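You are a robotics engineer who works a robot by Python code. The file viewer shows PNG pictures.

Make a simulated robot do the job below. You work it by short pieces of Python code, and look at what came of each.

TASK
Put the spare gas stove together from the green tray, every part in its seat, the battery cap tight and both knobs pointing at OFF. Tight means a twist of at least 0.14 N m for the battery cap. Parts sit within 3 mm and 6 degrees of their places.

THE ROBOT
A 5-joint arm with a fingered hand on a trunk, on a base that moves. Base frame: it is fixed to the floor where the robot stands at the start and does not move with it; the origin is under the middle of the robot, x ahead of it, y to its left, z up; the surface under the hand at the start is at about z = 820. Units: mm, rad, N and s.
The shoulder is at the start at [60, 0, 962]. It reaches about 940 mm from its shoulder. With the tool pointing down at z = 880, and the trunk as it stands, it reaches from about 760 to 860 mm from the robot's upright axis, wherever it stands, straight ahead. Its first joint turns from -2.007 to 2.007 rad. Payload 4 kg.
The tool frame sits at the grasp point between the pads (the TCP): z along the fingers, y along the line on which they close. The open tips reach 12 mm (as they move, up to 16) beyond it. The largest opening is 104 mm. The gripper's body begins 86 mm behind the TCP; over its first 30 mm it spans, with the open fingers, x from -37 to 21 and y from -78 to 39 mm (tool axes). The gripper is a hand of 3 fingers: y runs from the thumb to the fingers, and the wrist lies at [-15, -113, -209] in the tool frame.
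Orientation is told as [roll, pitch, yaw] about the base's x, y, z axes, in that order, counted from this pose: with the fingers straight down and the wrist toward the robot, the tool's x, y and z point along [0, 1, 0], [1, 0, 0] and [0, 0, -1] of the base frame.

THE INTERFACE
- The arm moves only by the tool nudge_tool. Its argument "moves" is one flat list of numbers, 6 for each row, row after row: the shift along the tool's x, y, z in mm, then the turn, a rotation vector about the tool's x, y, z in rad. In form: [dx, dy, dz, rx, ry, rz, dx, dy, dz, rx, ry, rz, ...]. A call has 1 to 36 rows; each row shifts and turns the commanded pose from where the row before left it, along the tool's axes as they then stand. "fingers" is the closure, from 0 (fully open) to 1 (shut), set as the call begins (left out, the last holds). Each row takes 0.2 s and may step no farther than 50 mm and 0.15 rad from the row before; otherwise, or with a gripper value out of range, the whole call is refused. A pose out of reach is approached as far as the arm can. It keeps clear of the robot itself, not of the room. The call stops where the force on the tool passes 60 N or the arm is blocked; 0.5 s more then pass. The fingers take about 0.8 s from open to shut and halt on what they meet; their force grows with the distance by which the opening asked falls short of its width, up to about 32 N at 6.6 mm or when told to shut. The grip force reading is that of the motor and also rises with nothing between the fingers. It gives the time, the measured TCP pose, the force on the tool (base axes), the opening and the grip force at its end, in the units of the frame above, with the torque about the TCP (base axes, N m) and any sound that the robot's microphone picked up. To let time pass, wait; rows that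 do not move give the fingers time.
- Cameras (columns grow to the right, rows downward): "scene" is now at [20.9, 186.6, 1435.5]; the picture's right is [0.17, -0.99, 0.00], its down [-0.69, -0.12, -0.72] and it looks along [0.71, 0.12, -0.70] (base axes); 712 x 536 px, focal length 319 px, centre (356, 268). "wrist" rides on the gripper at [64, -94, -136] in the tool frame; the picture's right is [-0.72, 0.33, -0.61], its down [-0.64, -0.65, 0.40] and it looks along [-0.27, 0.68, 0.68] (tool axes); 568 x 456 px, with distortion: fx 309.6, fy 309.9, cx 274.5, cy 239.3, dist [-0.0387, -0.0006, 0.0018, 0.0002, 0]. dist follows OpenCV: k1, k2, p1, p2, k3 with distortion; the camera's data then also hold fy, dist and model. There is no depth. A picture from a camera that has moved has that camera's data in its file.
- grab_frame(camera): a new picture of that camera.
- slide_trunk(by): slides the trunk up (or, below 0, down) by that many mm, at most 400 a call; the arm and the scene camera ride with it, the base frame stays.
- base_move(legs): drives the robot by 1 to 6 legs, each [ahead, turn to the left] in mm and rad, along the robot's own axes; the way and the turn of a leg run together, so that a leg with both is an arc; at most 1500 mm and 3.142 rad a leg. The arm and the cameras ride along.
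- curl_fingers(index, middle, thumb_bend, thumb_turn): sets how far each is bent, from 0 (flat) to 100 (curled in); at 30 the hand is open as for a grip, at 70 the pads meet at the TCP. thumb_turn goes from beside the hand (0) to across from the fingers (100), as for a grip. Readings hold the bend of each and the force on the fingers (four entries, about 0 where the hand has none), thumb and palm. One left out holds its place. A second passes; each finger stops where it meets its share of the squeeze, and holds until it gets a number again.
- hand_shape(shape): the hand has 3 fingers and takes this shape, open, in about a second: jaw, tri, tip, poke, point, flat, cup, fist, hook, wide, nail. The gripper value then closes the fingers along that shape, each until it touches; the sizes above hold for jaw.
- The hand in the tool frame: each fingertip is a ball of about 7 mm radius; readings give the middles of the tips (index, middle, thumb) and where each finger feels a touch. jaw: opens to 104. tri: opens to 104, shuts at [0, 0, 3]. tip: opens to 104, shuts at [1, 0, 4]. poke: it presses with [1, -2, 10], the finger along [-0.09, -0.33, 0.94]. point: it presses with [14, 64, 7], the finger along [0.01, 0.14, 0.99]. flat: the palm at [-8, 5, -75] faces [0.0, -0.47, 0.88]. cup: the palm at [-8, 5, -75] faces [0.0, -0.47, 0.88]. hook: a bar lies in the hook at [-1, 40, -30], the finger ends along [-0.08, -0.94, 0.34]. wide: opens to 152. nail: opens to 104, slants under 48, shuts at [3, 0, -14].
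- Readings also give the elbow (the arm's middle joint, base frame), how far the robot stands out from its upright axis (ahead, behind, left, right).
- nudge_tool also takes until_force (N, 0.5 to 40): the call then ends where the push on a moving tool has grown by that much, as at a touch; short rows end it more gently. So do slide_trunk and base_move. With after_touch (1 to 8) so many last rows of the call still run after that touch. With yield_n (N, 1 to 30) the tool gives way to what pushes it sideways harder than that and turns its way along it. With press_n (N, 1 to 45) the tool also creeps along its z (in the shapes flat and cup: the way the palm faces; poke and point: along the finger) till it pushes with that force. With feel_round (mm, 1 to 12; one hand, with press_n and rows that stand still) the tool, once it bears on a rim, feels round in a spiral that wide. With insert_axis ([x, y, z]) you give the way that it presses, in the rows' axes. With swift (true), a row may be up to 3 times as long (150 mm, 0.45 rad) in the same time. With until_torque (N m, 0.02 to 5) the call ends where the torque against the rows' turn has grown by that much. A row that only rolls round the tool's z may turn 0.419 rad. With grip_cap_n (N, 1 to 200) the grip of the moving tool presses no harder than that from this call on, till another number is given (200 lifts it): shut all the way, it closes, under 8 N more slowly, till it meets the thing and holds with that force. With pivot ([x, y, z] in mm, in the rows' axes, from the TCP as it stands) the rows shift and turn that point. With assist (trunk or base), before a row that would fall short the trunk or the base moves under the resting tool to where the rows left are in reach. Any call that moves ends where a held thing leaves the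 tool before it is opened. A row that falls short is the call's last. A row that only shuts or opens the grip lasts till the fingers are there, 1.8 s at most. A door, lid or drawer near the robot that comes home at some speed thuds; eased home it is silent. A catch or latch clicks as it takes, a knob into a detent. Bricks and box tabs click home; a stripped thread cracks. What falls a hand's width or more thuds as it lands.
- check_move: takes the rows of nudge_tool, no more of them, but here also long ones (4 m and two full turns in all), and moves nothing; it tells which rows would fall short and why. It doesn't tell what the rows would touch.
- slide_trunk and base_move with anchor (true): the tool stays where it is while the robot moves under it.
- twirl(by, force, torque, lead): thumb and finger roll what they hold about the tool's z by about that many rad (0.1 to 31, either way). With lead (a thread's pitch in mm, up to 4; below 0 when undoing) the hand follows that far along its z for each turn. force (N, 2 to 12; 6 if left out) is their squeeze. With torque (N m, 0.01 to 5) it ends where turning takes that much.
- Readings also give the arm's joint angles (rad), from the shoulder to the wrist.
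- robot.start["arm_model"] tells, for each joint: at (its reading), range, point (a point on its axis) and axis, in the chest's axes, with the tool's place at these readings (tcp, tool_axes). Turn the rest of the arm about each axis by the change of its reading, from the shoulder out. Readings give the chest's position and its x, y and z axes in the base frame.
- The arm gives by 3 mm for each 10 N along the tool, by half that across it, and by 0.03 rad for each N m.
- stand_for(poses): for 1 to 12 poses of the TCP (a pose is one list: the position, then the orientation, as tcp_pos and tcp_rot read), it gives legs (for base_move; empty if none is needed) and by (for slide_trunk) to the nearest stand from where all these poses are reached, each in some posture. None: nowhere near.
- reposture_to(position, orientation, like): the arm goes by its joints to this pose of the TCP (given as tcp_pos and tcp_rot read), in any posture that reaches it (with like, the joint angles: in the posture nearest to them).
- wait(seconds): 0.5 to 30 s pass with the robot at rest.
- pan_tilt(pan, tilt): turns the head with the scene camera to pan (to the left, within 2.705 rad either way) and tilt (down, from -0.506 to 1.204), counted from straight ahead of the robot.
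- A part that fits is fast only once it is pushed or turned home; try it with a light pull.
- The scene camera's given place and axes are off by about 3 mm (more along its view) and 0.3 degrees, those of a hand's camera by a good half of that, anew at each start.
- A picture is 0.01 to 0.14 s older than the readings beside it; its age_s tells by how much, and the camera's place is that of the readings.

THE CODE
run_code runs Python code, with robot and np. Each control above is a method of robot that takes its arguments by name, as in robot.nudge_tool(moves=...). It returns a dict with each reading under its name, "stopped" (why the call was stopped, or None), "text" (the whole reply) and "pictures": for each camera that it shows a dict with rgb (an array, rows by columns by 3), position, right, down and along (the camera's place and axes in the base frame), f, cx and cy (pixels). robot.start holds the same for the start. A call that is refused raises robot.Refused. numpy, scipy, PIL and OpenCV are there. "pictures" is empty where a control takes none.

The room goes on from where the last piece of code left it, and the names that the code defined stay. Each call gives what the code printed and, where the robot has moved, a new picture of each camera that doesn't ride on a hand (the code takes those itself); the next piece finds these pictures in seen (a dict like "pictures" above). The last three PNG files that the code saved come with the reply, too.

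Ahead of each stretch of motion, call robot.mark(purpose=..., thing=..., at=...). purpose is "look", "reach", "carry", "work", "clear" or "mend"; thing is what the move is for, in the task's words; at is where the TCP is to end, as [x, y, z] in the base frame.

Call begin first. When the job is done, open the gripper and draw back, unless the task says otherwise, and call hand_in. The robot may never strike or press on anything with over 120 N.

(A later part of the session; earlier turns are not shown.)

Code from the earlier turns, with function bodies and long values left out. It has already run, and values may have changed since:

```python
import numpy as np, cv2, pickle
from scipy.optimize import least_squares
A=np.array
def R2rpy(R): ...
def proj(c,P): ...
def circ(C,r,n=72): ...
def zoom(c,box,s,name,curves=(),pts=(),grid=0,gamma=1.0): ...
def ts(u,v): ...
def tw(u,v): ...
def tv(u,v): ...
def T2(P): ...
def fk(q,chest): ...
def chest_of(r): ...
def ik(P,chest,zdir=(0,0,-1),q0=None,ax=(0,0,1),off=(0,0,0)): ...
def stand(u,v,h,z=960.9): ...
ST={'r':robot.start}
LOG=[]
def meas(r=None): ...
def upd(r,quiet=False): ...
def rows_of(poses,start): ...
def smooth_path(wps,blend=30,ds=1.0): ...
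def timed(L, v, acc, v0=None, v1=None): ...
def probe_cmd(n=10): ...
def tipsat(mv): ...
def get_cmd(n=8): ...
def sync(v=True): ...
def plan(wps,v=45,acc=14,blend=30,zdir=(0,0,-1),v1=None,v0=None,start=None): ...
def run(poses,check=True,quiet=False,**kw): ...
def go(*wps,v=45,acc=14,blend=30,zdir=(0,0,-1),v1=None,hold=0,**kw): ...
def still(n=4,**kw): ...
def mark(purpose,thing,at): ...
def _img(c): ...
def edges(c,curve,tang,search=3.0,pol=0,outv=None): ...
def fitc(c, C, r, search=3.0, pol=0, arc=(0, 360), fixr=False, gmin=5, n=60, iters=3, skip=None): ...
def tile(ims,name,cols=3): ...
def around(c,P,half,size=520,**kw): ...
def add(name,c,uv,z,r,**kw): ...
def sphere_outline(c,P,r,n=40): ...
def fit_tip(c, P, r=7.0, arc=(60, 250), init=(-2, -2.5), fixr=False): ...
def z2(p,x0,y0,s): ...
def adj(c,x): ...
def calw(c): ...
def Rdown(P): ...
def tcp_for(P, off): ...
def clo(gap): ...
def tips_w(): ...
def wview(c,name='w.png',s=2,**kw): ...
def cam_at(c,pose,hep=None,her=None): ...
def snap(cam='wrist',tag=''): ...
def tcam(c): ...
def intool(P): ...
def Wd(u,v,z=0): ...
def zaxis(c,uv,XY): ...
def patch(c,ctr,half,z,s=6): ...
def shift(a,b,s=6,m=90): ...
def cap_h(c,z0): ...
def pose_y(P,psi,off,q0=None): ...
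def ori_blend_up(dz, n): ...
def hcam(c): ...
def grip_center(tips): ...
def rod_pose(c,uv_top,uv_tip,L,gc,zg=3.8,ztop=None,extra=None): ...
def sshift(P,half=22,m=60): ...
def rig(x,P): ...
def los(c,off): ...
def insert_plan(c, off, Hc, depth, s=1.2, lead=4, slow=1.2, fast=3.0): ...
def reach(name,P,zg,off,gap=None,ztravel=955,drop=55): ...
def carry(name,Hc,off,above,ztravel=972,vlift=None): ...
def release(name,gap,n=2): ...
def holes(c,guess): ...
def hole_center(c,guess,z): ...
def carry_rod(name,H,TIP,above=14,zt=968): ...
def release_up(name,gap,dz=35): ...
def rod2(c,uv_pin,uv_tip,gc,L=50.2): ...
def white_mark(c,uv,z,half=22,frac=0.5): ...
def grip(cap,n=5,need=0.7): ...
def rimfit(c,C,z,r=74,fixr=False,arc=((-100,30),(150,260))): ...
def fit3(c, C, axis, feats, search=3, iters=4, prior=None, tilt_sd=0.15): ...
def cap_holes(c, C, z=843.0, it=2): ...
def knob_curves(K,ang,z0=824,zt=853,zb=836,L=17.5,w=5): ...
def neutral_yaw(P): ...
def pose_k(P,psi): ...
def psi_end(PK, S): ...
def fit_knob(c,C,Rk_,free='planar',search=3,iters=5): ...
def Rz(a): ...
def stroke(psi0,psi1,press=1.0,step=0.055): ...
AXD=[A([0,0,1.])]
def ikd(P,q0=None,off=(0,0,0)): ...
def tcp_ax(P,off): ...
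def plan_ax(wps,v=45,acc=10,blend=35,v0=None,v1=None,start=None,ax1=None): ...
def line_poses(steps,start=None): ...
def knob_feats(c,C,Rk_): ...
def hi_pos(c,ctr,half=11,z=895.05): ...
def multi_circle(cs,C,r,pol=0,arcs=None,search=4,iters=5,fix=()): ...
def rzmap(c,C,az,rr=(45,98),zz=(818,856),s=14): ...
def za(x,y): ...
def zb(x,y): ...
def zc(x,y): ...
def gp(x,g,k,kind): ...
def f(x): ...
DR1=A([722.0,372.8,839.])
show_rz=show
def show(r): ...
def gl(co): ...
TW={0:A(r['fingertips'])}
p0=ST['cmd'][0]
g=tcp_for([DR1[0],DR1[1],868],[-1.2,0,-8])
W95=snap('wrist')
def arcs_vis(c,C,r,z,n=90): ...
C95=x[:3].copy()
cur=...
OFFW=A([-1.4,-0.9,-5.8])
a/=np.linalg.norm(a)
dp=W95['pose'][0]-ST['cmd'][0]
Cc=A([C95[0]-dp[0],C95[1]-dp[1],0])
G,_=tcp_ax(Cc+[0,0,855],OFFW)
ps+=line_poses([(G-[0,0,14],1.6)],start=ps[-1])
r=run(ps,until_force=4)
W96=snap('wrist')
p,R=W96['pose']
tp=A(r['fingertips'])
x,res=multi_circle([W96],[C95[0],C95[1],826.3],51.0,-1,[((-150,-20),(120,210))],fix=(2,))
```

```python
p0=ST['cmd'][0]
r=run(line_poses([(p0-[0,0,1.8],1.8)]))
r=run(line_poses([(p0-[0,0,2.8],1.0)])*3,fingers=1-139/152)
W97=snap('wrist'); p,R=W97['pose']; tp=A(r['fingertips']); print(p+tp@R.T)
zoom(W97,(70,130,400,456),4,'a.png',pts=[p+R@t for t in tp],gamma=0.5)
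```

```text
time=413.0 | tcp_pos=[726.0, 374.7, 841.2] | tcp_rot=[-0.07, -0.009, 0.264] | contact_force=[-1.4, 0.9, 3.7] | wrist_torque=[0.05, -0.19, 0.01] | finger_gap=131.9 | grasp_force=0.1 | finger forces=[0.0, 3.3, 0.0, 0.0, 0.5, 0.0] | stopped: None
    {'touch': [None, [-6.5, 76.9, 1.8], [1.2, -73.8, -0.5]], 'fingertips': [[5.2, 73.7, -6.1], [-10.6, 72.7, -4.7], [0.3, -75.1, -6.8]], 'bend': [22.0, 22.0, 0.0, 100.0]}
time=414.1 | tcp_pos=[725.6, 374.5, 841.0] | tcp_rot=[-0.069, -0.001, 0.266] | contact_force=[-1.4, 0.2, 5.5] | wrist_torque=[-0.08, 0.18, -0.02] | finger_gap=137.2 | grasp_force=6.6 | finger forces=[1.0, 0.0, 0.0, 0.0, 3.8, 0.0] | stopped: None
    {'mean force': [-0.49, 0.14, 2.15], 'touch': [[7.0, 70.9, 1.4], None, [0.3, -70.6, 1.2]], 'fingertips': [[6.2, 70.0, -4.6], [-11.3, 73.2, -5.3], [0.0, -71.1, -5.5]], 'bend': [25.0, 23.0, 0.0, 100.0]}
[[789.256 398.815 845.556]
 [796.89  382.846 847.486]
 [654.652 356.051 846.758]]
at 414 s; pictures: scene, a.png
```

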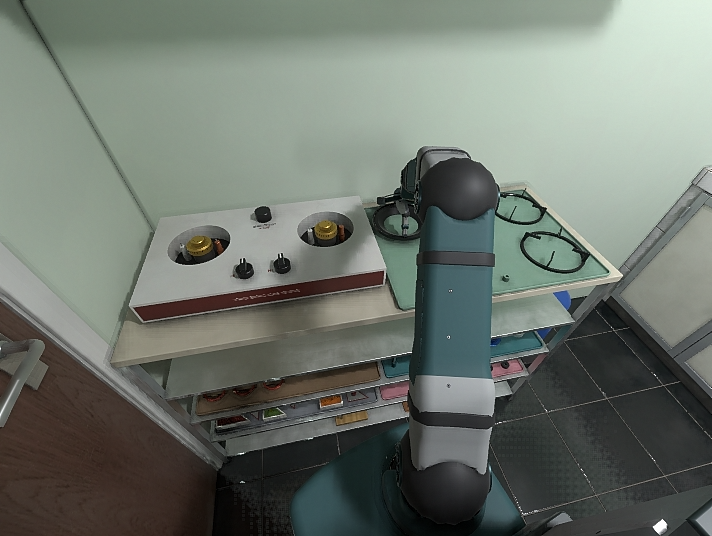

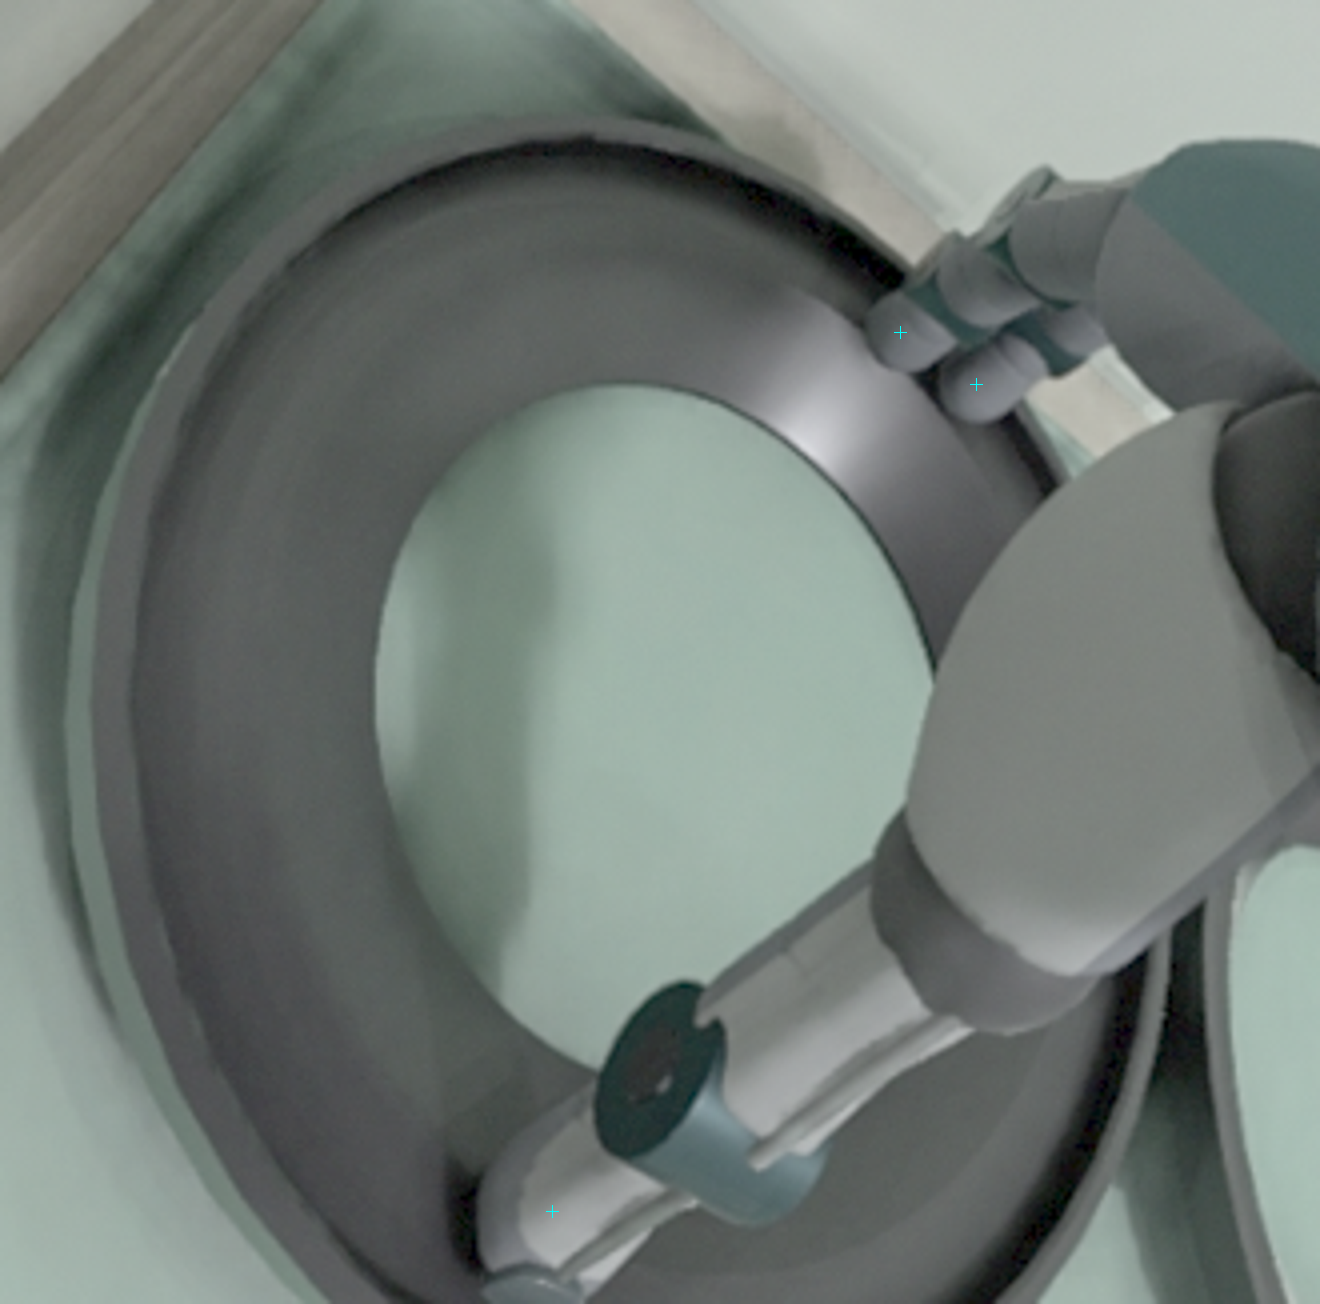

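```python
r=still(4,fingers=1-147/152)
W98=snap('wrist'); p,R=W98['pose']; tp=A(r['fingertips']); print(p+tp@R.T)
zoom(W98,(70,130,400,456),4,'a.png',pts=[p+R@t for t in tp],gamma=0.5)
```

```text
time=416.0 | tcp_pos=[724.0, 375.0, 840.9] | tcp_rot=[-0.069, -0.003, 0.266] | contact_force=[0.8, 0.1, -0.9] | wrist_torque=[-0.01, -0.02, -0.03] | finger_gap=148.4 | grasp_force=0.1 | finger forces=[0.0, 0.1, 0.0, 0.0, 0.0, 0.1] | stopped: None
    {'mean force': [0.1, 0.02, 0.27], 'fingertips': [[6.0, 80.2, -11.8], [-10.4, 80.2, -11.3], [-0.1, -80.6, -13.3]], 'bend': [16.0, 18.0, 0.0, 100.0]}
[[799.793 403.501 852.571]
 [804.101 387.682 853.214]
 [646.213 355.471 854.111]]
at 416 s; pictures: scene, a.png
```

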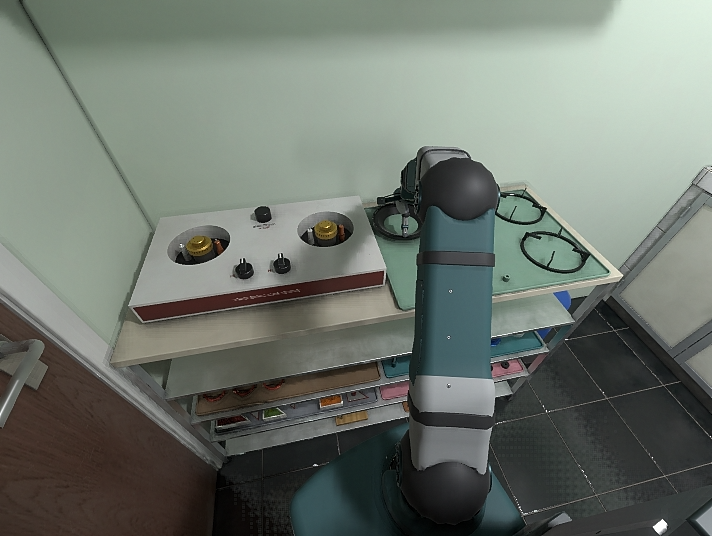

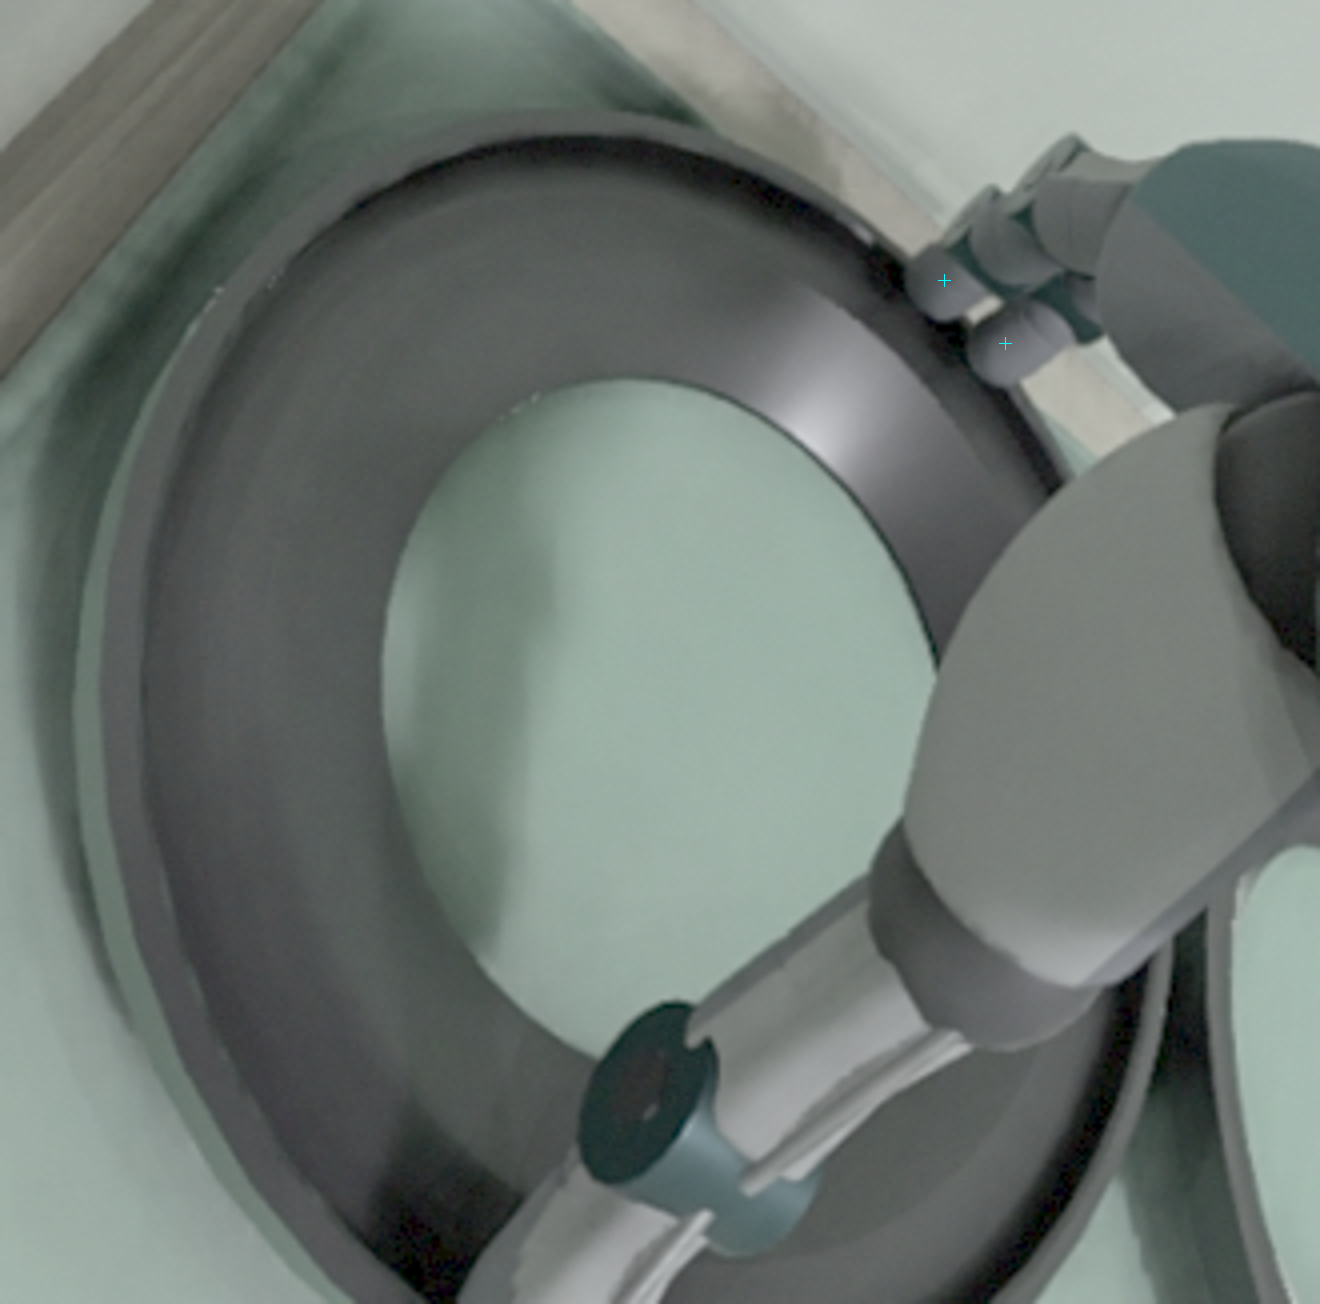

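```python
def drip_fit(c,C,arcs=((-150,-20),(120,210))):
    x,res=multi_circle([c],[C[0],C[1],826.3],51.0,-1,[arcs],fix=(2,3)); return x[:3],res
Cd,res=drip_fit(W98,C95); print(Cd,res)
y,res=multi_circle([W98],[Cd[0],Cd[1],846.3],86.9,1,[((-150,-60),(175,200))],fix=(2,3)); print(y,res)
def rim_pose(C,zin,pitch,OFFR):
    # the pinch on the near lip; OFFR is the tool point midway between the two inner tips
    AXD[0]=A([0,-np.sin(pitch),np.cos(pitch)]); P=A([C[0],C[1],zin]); q,R,e=ikd(P)
    for _ in range(3):
        d=R[:,1].copy(); d[2]=0; d/=np.linalg.norm(d); G,R=tcp_ax(P-75.6*d,OFFR)
    return G,R
OFFR=A([-2.0,8.7,4.0]); PITCH=np.radians(12)
dp=W98['pose'][0]-ST['cmd'][0]; print(dp)
a_old=AXD[0].copy(); p0=ST['cmd'][0]
G,Rg=rim_pose(Cd-[dp[0],dp[1],0],847.7,PITCH,OFFR); AXR=AXD[0].copy(); print(G,R2rpy(Rg))
mark('mend','drip tray',G)
AXD[0]=a_old; r=run(plan_ax([p0+[0,0,22]],v=12,acc=8,v1=10),quiet=True); AXD[0]=AXR
r=run(plan_ax([[G[0],G[1],p0[2]+34],G+[0,0,14]],v=24,acc=8,blend=20,v1=3),fingers=1-14/152)
W99=snap('wrist'); p,R=W99['pose']; tp=A(r['fingertips']); print(p+tp@R.T)
wview(W99,'w.png',2,gamma=0.6,curves=[circ([Cd[0],Cd[1],846.3],87),circ([Cd[0],Cd[1],826.3],51)])
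```

```text
[724.676 375.31  826.3  ] 0.11656387016728428
[724.94 375.54 846.3   86.9 ] 0.08280913420902046
[-0.739  0.887  2.89 ]
[641.361 362.014 849.804] [ 0.    -0.209  0.17 ]
time=418.6 | tcp_pos=[641.1, 361.2, 863.8] | tcp_rot=[0.001, -0.208, 0.168] | contact_force=[0.0, -0.2, 0.2] | wrist_torque=[0.0, -0.03, -0.01] | finger_gap=53.7 | grasp_force=0.1 | finger forces=[0.0, 0.0, 0.0, 0.0, 0.0, 0.1] | stopped: None
    {'fingertips': [[6.0, 26.6, 4.5], [-11.1, 26.8, 3.5], [-0.3, -41.7, 2.5]], 'bend': [55.0, 54.0, 43.0, 99.0]}
[[666.128 372.554 865.502]
 [668.989 355.695 866.515]
 [600.907 355.054 853.315]]
at 419 s; pictures: scene, w.png
```

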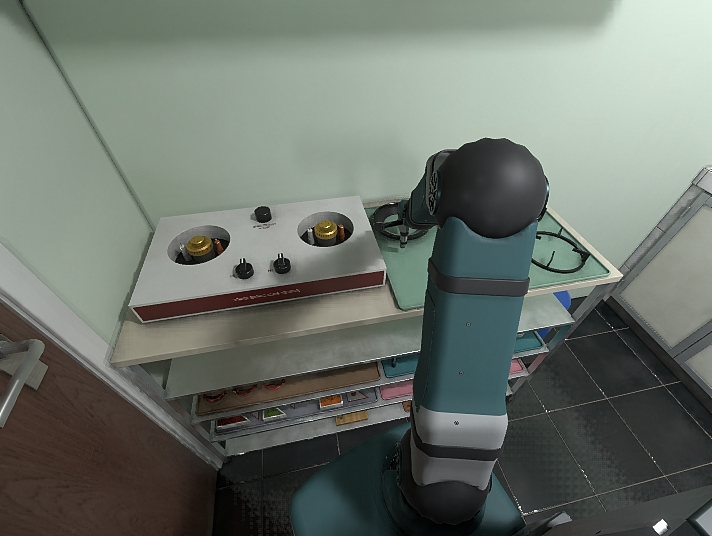

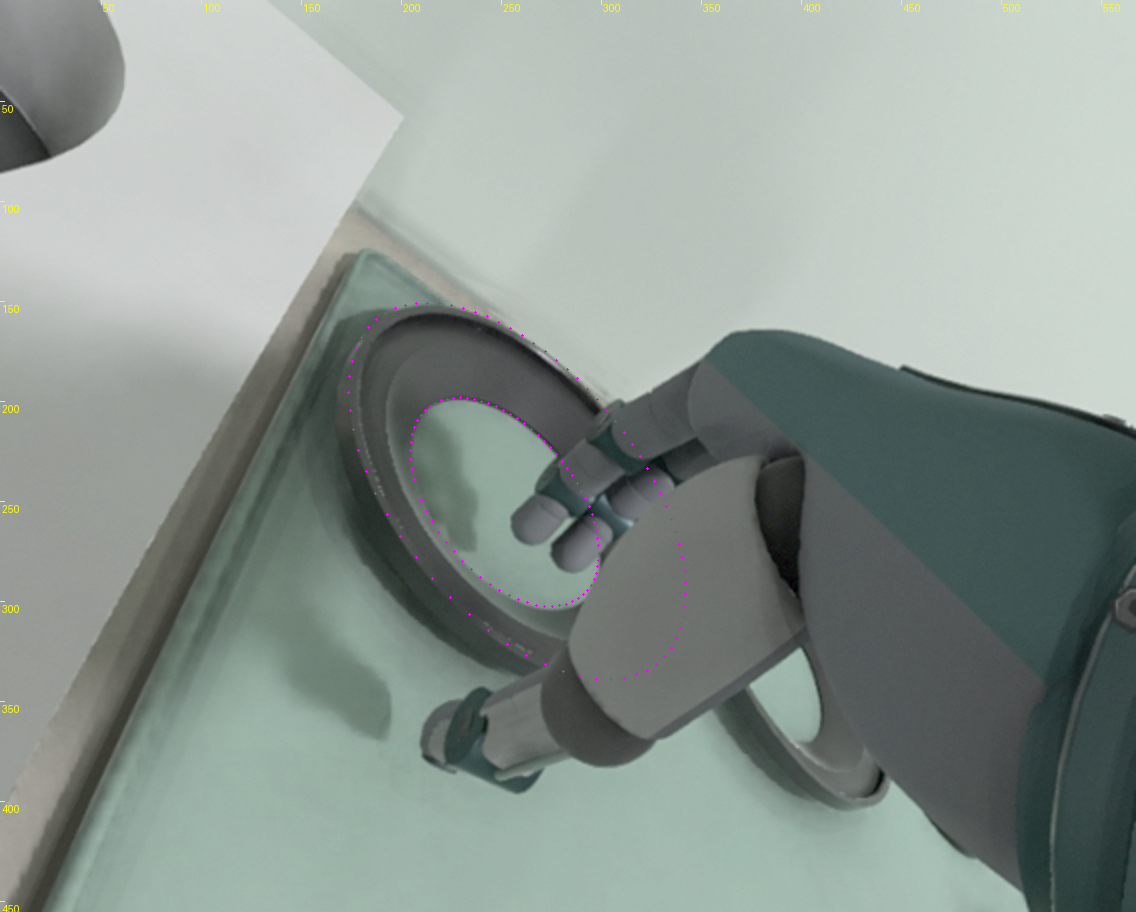

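```python
W100=snap('wrist'); wview(W100,'w.png',2,gamma=0.6,pts=[p+R@A(t) for t in ([6,14,4],[-11,14,4],[0,-14.5,3])])
g_=robot.grab_frame(camera='wrist'); print({k:v for k,v in g_.items() if k not in ('pictures','text')}); print(g_['text'][:600])
```

```text
{'stopped': None, 'taken': ''}
taken
at 419 s; pictures: w.png
```

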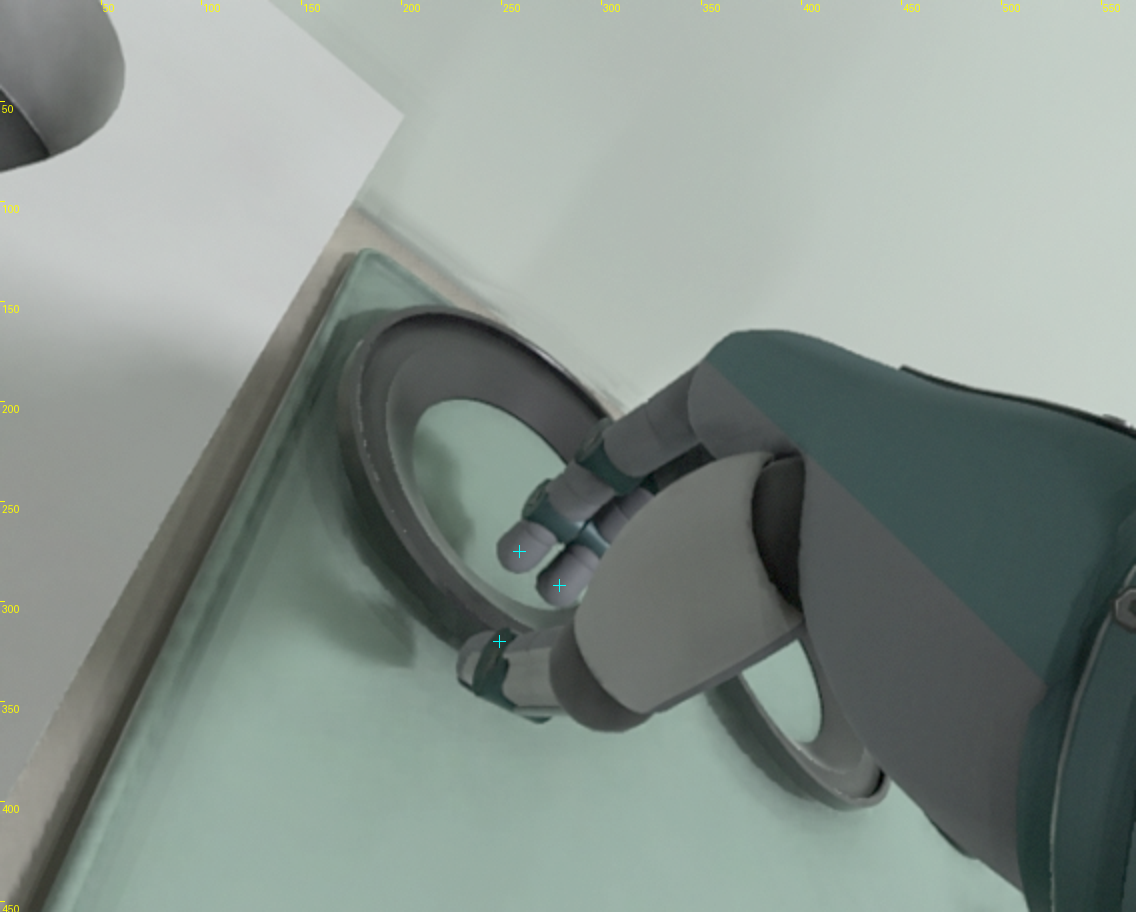

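```python
x,res=multi_circle([W100],[Cd[0],Cd[1],826.3],51.0,-1,[((-160,-40),)],fix=(2,3)); print(x,res)
y,res=multi_circle([W100],[Cd[0],Cd[1],846.3],86.9,1,[((-170,-120),(160,190))],fix=(2,3)); print(y,res)
r=run(line_poses([(G+[0,0,8],3.5),(G+[0,0,2.5],2)]),until_force=2)
W101=snap('wrist'); p,R=W101['pose']; tp=A(r['fingertips']); T_=p+tp@R.T; print(T_)
x,res=multi_circle([W101],[Cd[0],Cd[1],826.3],51.0,-1,[((-160,-40),)],fix=(2,3)); print(x,res); print(np.linalg.norm(T_[:,:2]-x[:2],axis=1))
zoom(W101,(150,130,400,400),4,'a.png',pts=list(T_),gamma=0.5,curves=[circ([x[0],x[1],846.3],87),circ([x[0],x[1],846.3],83.3),circ([x[0],x[1],826.3],51)])
```

```text
[723.792 374.45  826.3    51.   ] 0.11892501071667791
[724.977 374.522 846.3    86.9  ] 0.19627944275124876
time=420.5 | tcp_pos=[640.3, 362.8, 851.6] | tcp_rot=[0.001, -0.207, 0.169] | contact_force=[-0.4, 0.0, 0.4] | wrist_torque=[-0.01, -0.02, 0.0] | finger_gap=13.2 | grasp_force=0.1 | finger forces=[0.1, 0.0, 0.1, 0.1, 0.0, 0.0] | stopped: None
    {'fingertips': [[6.1, 14.7, 3.7], [-11.8, 14.1, 3.4], [0.4, -15.3, 2.6]], 'bend': [65.0, 65.0, 65.0, 100.0]}
   aim [641.25 361.84 852.28] [ 0.    -0.209  0.17 ]  meas-aim [-0.95  0.96 -0.68]  aim-tracked [-0.11 -0.17 -0.03]
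[[654.688 370.106 851.988]
 [657.06  352.352 852.147]
 [626.486 359.513 846.875]]
[724.481 373.824 826.3    51.   ] 0.08058700345822799
[69.892 70.757 99.034]
at 421 s; pictures: scene, a.png
```

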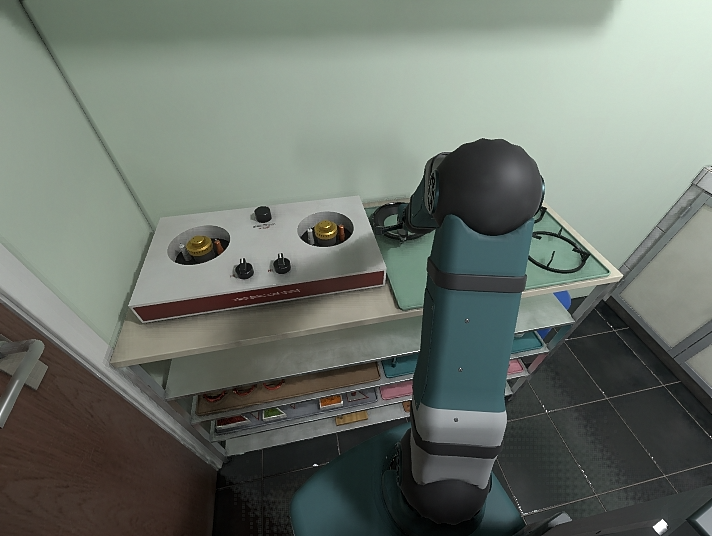

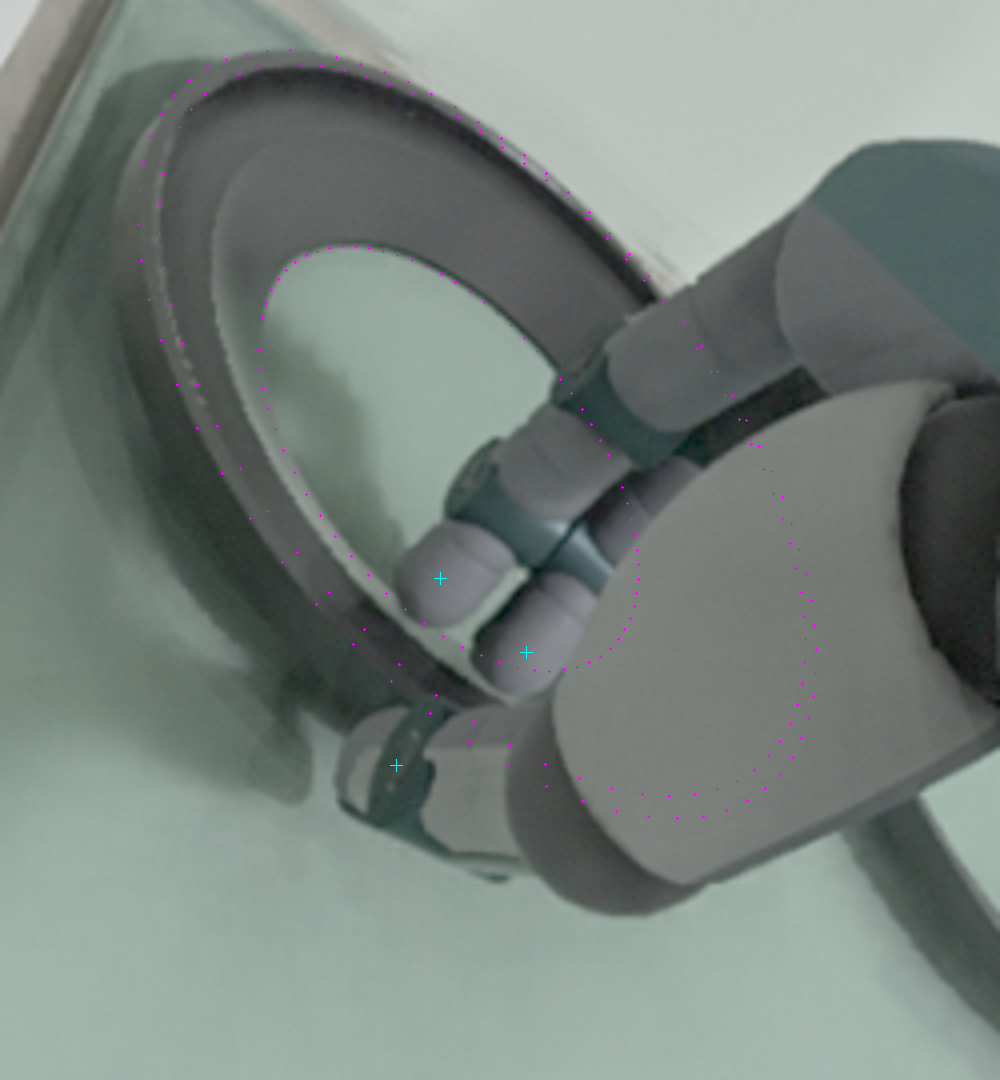

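```python
p0,Rc=ST['cmd']; d=Rc[:,1]*[1,1,0]
r=run(line_poses([(p0-[0,0,3.1]-0.4*d,1.6)]),quiet=True)
r=still(5,fingers=1.0,grip_cap_n=28)
W102=snap('wrist'); p,R=W102['pose']; tp=A(r['fingertips']); T_=p+tp@R.T; print(T_)
DF=[(0,51.0,(-165,-35),-1),(20.0,86.9,(-175,-115),1),(20.0,86.9,(160,185),1)]
f3=fit3(W102,[x[0],x[1],826.3],[0,0,1],DF,search=4); print(f3['C'],np.degrees(f3['ax'][:2]),f3['res'])
zoom(W102,(150,130,400,400),4,'a.png',pts=list(T_),gamma=0.5,curves=f3['curves'])
```

```text
time=422.6 | tcp_pos=[639.8, 361.4, 850.6] | tcp_rot=[0.001, -0.208, 0.168] | contact_force=[-0.2, 0.8, 1.9] | wrist_torque=[0.03, 0.01, 0.0] | finger_gap=0.0 | grasp_force=28.2 | finger forces=[0.0, 0.0, 0.0, 0.0, 0.0, 0.0] | stopped: None
    {'mean force': [-0.27, -0.29, 2.21], 'fingertips': [[6.5, -0.1, 0.9], [-9.8, 3.8, 3.1], [-0.4, -1.2, 0.0]], 'bend': [72.0, 71.0, 73.0, 100.0]}
[[639.393 368.142 848.309]
 [646.348 352.795 846.959]
 [639.31  361.128 848.96 ]]
[560.223 403.316 934.999] [0. 0.] 7.831785494299026e-11
at 423 s; pictures: scene, a.png
```

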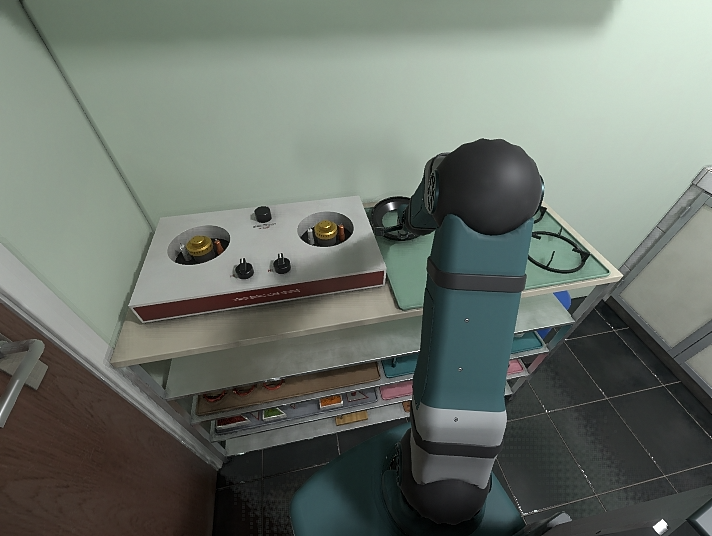

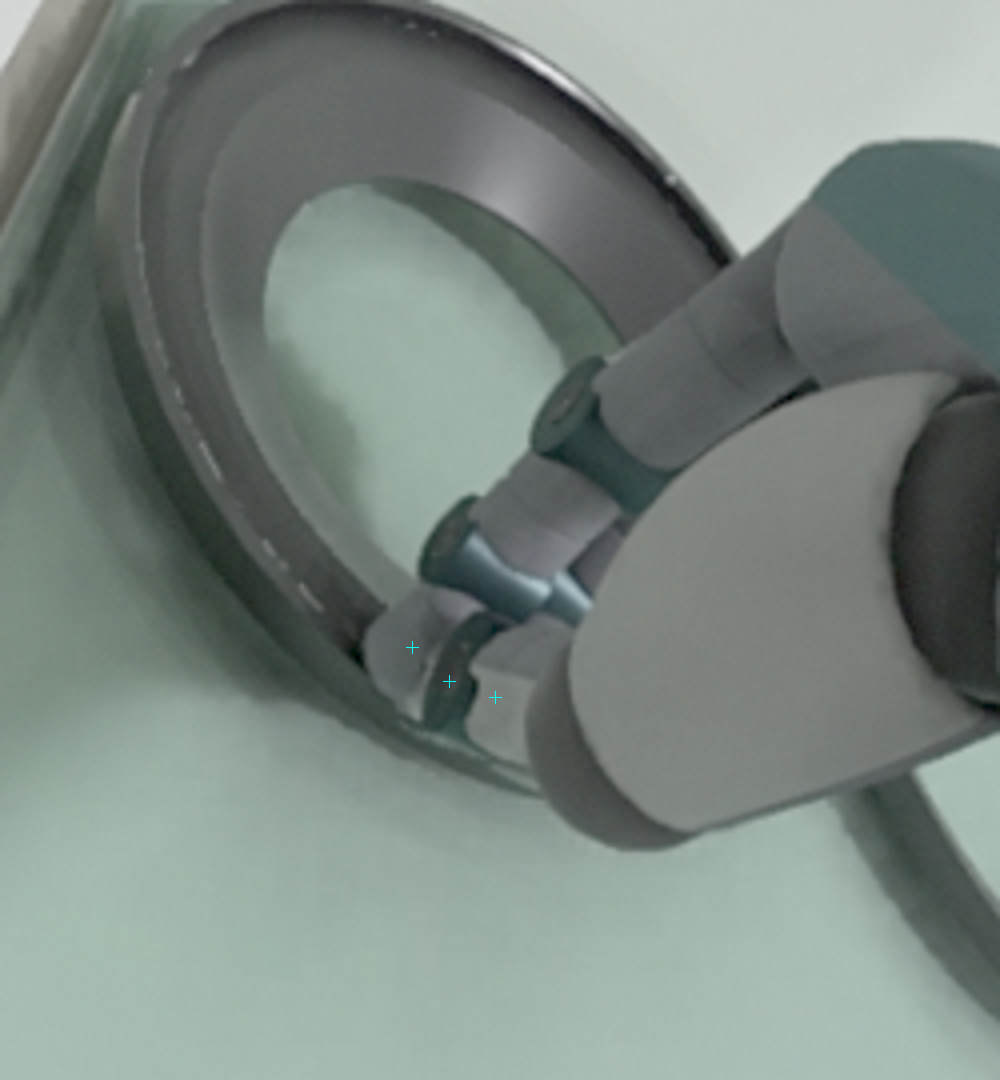

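```python
def drip_geo(c,C,ax,feats):
    d=c['position']-C; e1=d-ax*(d@ax); e1/=np.linalg.norm(e1); e2=np.cross(ax,e1); out=[]
    for h,r_,arc,pol in feats:
        t=np.radians(np.arange(arc[0],arc[1],4)); U=np.cos(t)[:,None]*e1+np.sin(t)[:,None]*e2
        out.append(C+h*ax+r_*U)
    return out
def from_pts(c,groups,C,ax=(0,0,1)):
    # groups: (h, r, pixel list); pose of a round part from picked edge points
    t=np.radians(np.arange(0,360,0.5))
    def f_(x):
        a=A([x[3],x[4],1.]); a/=np.linalg.norm(a); e1=np.cross(a,[0,1,0]); e1/=np.linalg.norm(e1); e2=np.cross(a,e1); out=[]
        for h,r_,uv in groups:
            u=proj(c,x[:3]+h*a+r_*(np.cos(t)[:,None]*e1+np.sin(t)[:,None]*e2)); tg=np.roll(u,-1,0)-np.roll(u,1,0); tg/=np.linalg.norm(tg,axis=1)[:,None]
            for q in uv:
                i=np.argmin(((u-q)**2).sum(1)); dd=q-u[i]; out.append(dd[0]*tg[i,1]-dd[1]*tg[i,0])
        return A(out)
    s_=least_squares(f_,[*C,ax[0],ax[1]],x_scale=[1,1,1,.02,.02]); a=A([s_.x[3],s_.x[4],1.]); return s_.x[:3],a/np.linalg.norm(a),np.abs(s_.fun).mean()
W103=snap('wrist')
Z=lambda L:[A([150+x/4-.5,130+y/4-.5]) for x,y in L]
C,ax,res=from_pts(W102,[(0,51,Z([(265,290),(290,215),(360,180),(450,188),(530,232),(600,305),(300,440),(370,535)])),(20,86.9,Z([(300,-2),(480,20),(600,100),(700,215),(190,35),(135,110)]))],[720,373,835],(-0.15,0))
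print(C,np.degrees(ax[:2]),res)
DF=[(0,51.0,(-165,-35),-1),(0,51,(150,195),-1),(20.0,86.9,(-180,-125),1),(20.0,86.9,(160,180),1)]
f3=fit3(W103,C,ax,DF,search=2); print(f3['C'],np.degrees(f3['ax'][:2]),f3['res'])
for t_ in T_:
    d=t_-f3['C']; h=d@f3['ax']; print('r,h',np.linalg.norm(d-h*f3['ax']),h)
zoom(W103,(150,100,400,370),4,'a.png',pts=list(T_),gamma=0.5,curves=drip_geo(W103,f3['C'],f3['ax'],[(0,51,(0,360),0),(20,86.9,(0,360),0),(10.5,86.9,(-90,90),0)]))
print(robot.start['arm_model'])
```

```text
[741.648 382.781 825.29 ] [-11.834   0.581] 0.8375083749447855
[713.341 378.409 841.274] [-6.368 -1.161] 0.1408542242561951
r,h 73.38600657775105 15.41664841221252
r,h 70.64836673853485 13.613090818341046
r,h 74.66777730005232 16.2145651868366
{'at': [-0.00471, 0.01187, 0.0, 1.86803, 0.0, 0.61593, 0.00384], 'range': [[-1.95477, 1.95477], [-0.31416, 2.70526], [0.0, 0.0], [0.03491, 2.56563], [0.0, 0.0], [-2.00713, 2.00713], [-3.00197, 3.00197]], 'point': [[60.0, -0.1, -99.9], [60.0, -0.1, 0.1], [61.2, -0.1, 101.9], [101.4, 0.1, 339.0], [220.8, 0.7, 340.0], [450.6, 1.7, 266.7], [492.7, 1.9, 210.8]], 'axis': [[0.0, 0.0001, -1.0], [-0.0047, 1.0, 0.0001], [0.0, 0.0, 0.0], [-0.0047, 1.0, 0.0001], [0.0, 0.0, 0.0], [-0.0047, 1.0, 0.0001], [0.6018, 0.0029, -0.7986]], 'slides': [False, False, False, False, False, False, False], 'tcp': [564.0, 17.5, 57.5], 'tool_axes': [[-0.0016, 1.0, 0.0024], [1.0, 0.0016, 0.0], [0.0, 0.0024, -1.0]]}
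at 423 s; pictures: a.png
```

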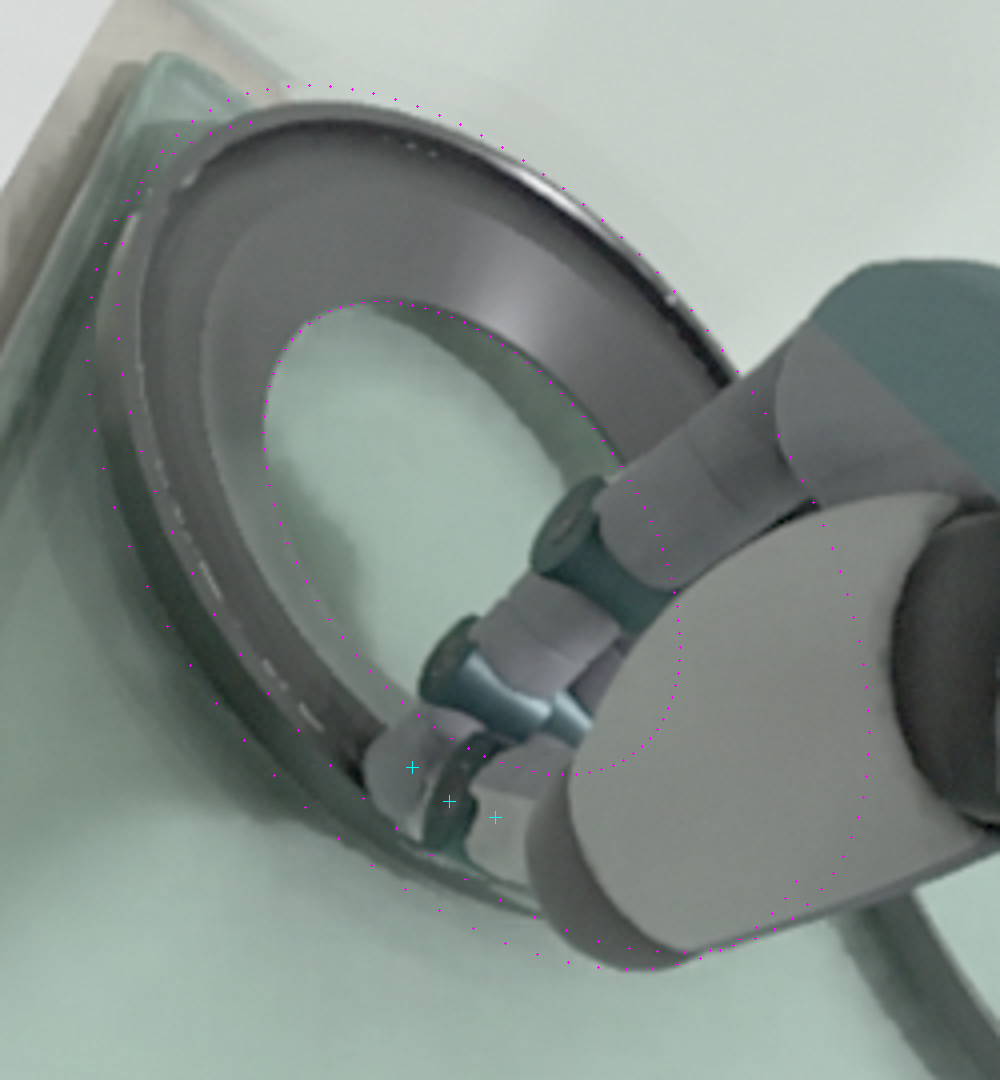

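```python
Z=lambda L:[A([150+x/4-.5,100+y/4-.5]) for x,y in L]
groups=[(0,51,Z([(263,440),(275,370),(310,320),(370,297),(450,308),(530,352),(600,425),(288,560),(365,662)])),(20,86.9,Z([(330,100),(450,128),(560,190),(660,280),(735,370),(240,118),(165,180)])),(20,83.6,Z([(210,580),(268,668),(310,715),(163,478)]))]
C,ax,res=from_pts(W103,groups,[722,373,832],(-0.15,0)); print(C,np.degrees(ax[:2]),res, 826.3+52*np.hypot(*ax[:2]))
for t_ in T_:
    d=t_-C; h=d@ax; print('r,h',np.linalg.norm(d-h*ax),h)
zoom(W103,(150,100,400,370),4,'a.png',pts=list(T_),gamma=0.5,curves=drip_geo(W103,C,ax,[(0,51,(0,360),0),(20,86.9,(0,360),0),(10.5,86.9,(-90,90),0)]))
S10=snap('scene'); tile([around(S10,DR1,110,size=900,gamma=0.6)],'b.png',1)
```

```text
[733.168 381.306 829.693] [-10.665  -0.915] 0.5504475396441405 836.0147786949616
r,h 89.55975000181745 35.95421225609715
r,h 86.72572167124896 33.5784906913361
r,h 90.77017467672334 36.720996636602926
at 423 s; pictures: a.png, b.png
```

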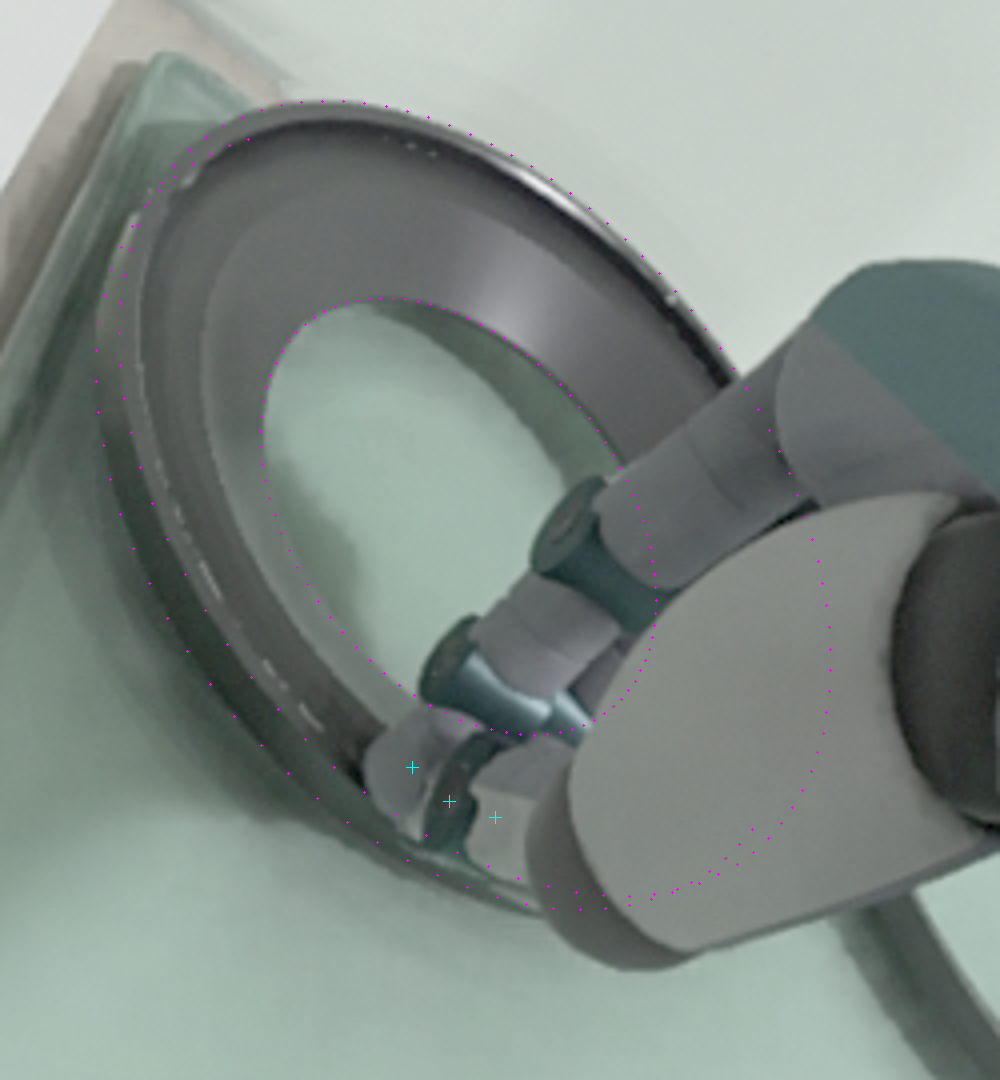

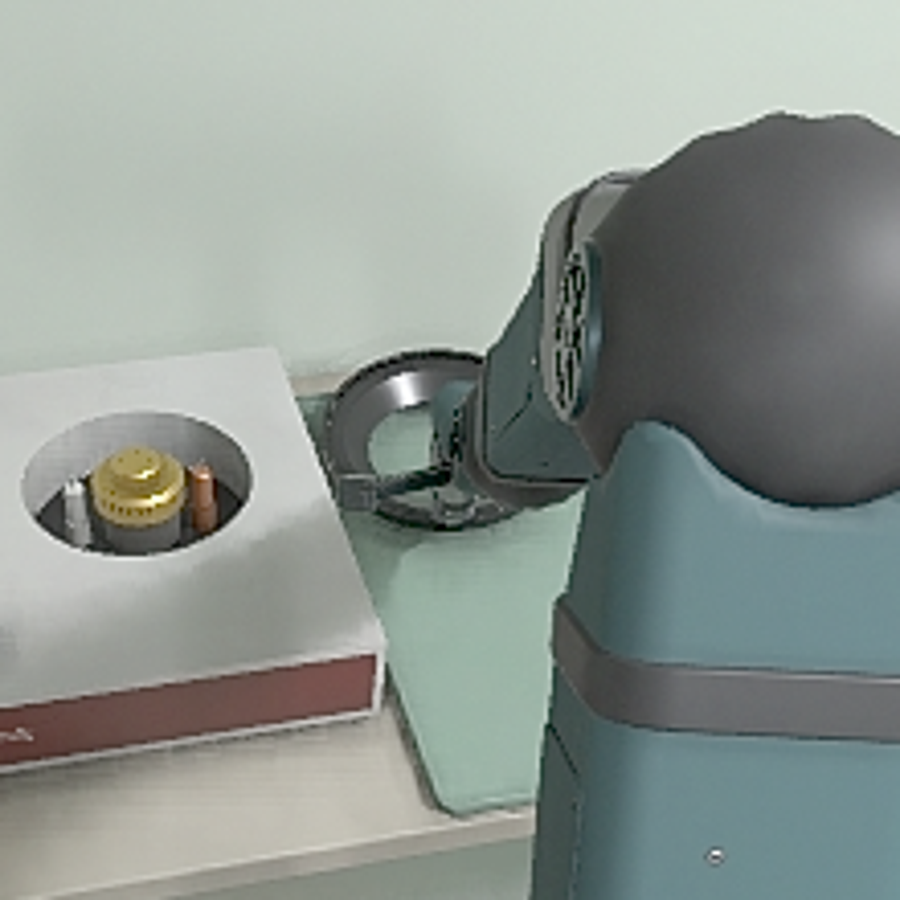

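```python
print(len(LOG),type(LOG[0]))
for e in LOG:
    if not isinstance(e,dict): continue
    ff=e.get('finger forces'); 
    if ff is None: continue
    F=A(e['contact_force']); N=sum(ff); tq=A(e['wrist_torque'])
    if (N>2 and abs(F[2])/N>0.2) or abs(tq[2])>0.1 or 'roll' in e['text']:
        print(e['time'],e.get('shape'),'F',F,'T',tq,'ff',ff,'gap',e['finger_gap'],'|',e['text'].split('head pan')[1][22:260].replace('\n',' / '))
```

```text
122 <class 'dict'>
59.5 tip F [1.  0.5 0.1] T [-0.02  0.05  0.03] ff [0.2, 0.1, 0.0, 0.1, 0.0, 0.0] gap 34.2 | ] / fingers rolled: 3.019 / strokes: 6
84.1 tip F [-0.2 -0.4  0.2] T [ 0.05 -0.03  0.03] ff [0.0, 0.0, 0.0, 0.0, 0.1, 0.1] gap 42.7 | ] / fingers rolled: 6.964 / strokes: 11
99.1 tip F [ 1.   0.1 -0.1] T [ 0.02 -0.03 -0.02] ff [0.1, 0.0, 0.1, 0.0, 0.0, 0.1] gap 39.9 | ] / fingers rolled: 3.072 / strokes: 6
106.3 tip F [ 0.3 -0.5  0.1] T [ 0.01 -0.03 -0.01] ff [0.0, 0.0, 0.0, 0.0, 0.0, 0.1] gap 44.4 | ] / fingers rolled: 1.204 / strokes: 2 / stopped: the twist at the wrist rose to the torque asked for
142.7 tip F [ 0.2  0.3 -0.3] T [-0.03  0.01 -0.02] ff [0.0, 0.0, 0.1, 0.0, 0.1, 0.1] gap 60.2 | ] / fingers rolled: 0.401 / strokes: 2 / stopped: it turns too hard, or the strokes slip, at about 0.06 N m
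148.4 tip F [ 2.3 -1.9 -0.3] T [-0.01  0.    0.15] ff [15.7, 0.0, 0.1, 0.1, 16.1, 0.0] gap 33.5 | ] / stopped in row 7: the torque grew by the amount asked; the commanded pose is now the measured one
149.5 tip F [ 0.5 -3.2  0.9] T [-0.01 -0.06  0.24] ff [15.1, 0.0, 0.0, 0.0, 15.6, 0.0] gap 33.8 | ]
367.4 tip F [-0.7  0.5  4.2] T [-0.03 -0.02  0.05] ff [6.3, 0.0, 0.0, 0.1, 6.7, 0.1] gap 34.8 | ]
389.6 tip F [-1.2 -0.8  2.5] T [-0.01  0.03 -0.02] ff [5.3, 0.0, 0.0, 0.0, 7.0, 0.0] gap 36.2 | ] / heard: snap / stopped in row 18: the force on the tool changed by as much as was asked; the commanded pose now lies on the row's line, as far along as the tool got
413.0 wide F [-1.4  0.9  3.7] T [ 0.05 -0.19  0.01] ff [0.0, 3.3, 0.0, 0.0, 0.5, 0.0] gap 131.9 | ]
414.1 wide F [-1.4  0.2  5.5] T [-0.08  0.18 -0.02] ff [1.0, 0.0, 0.0, 0.0, 3.8, 0.0] gap 137.2 | ]
at 423 s; pictures: none, as the robot has not moved
```

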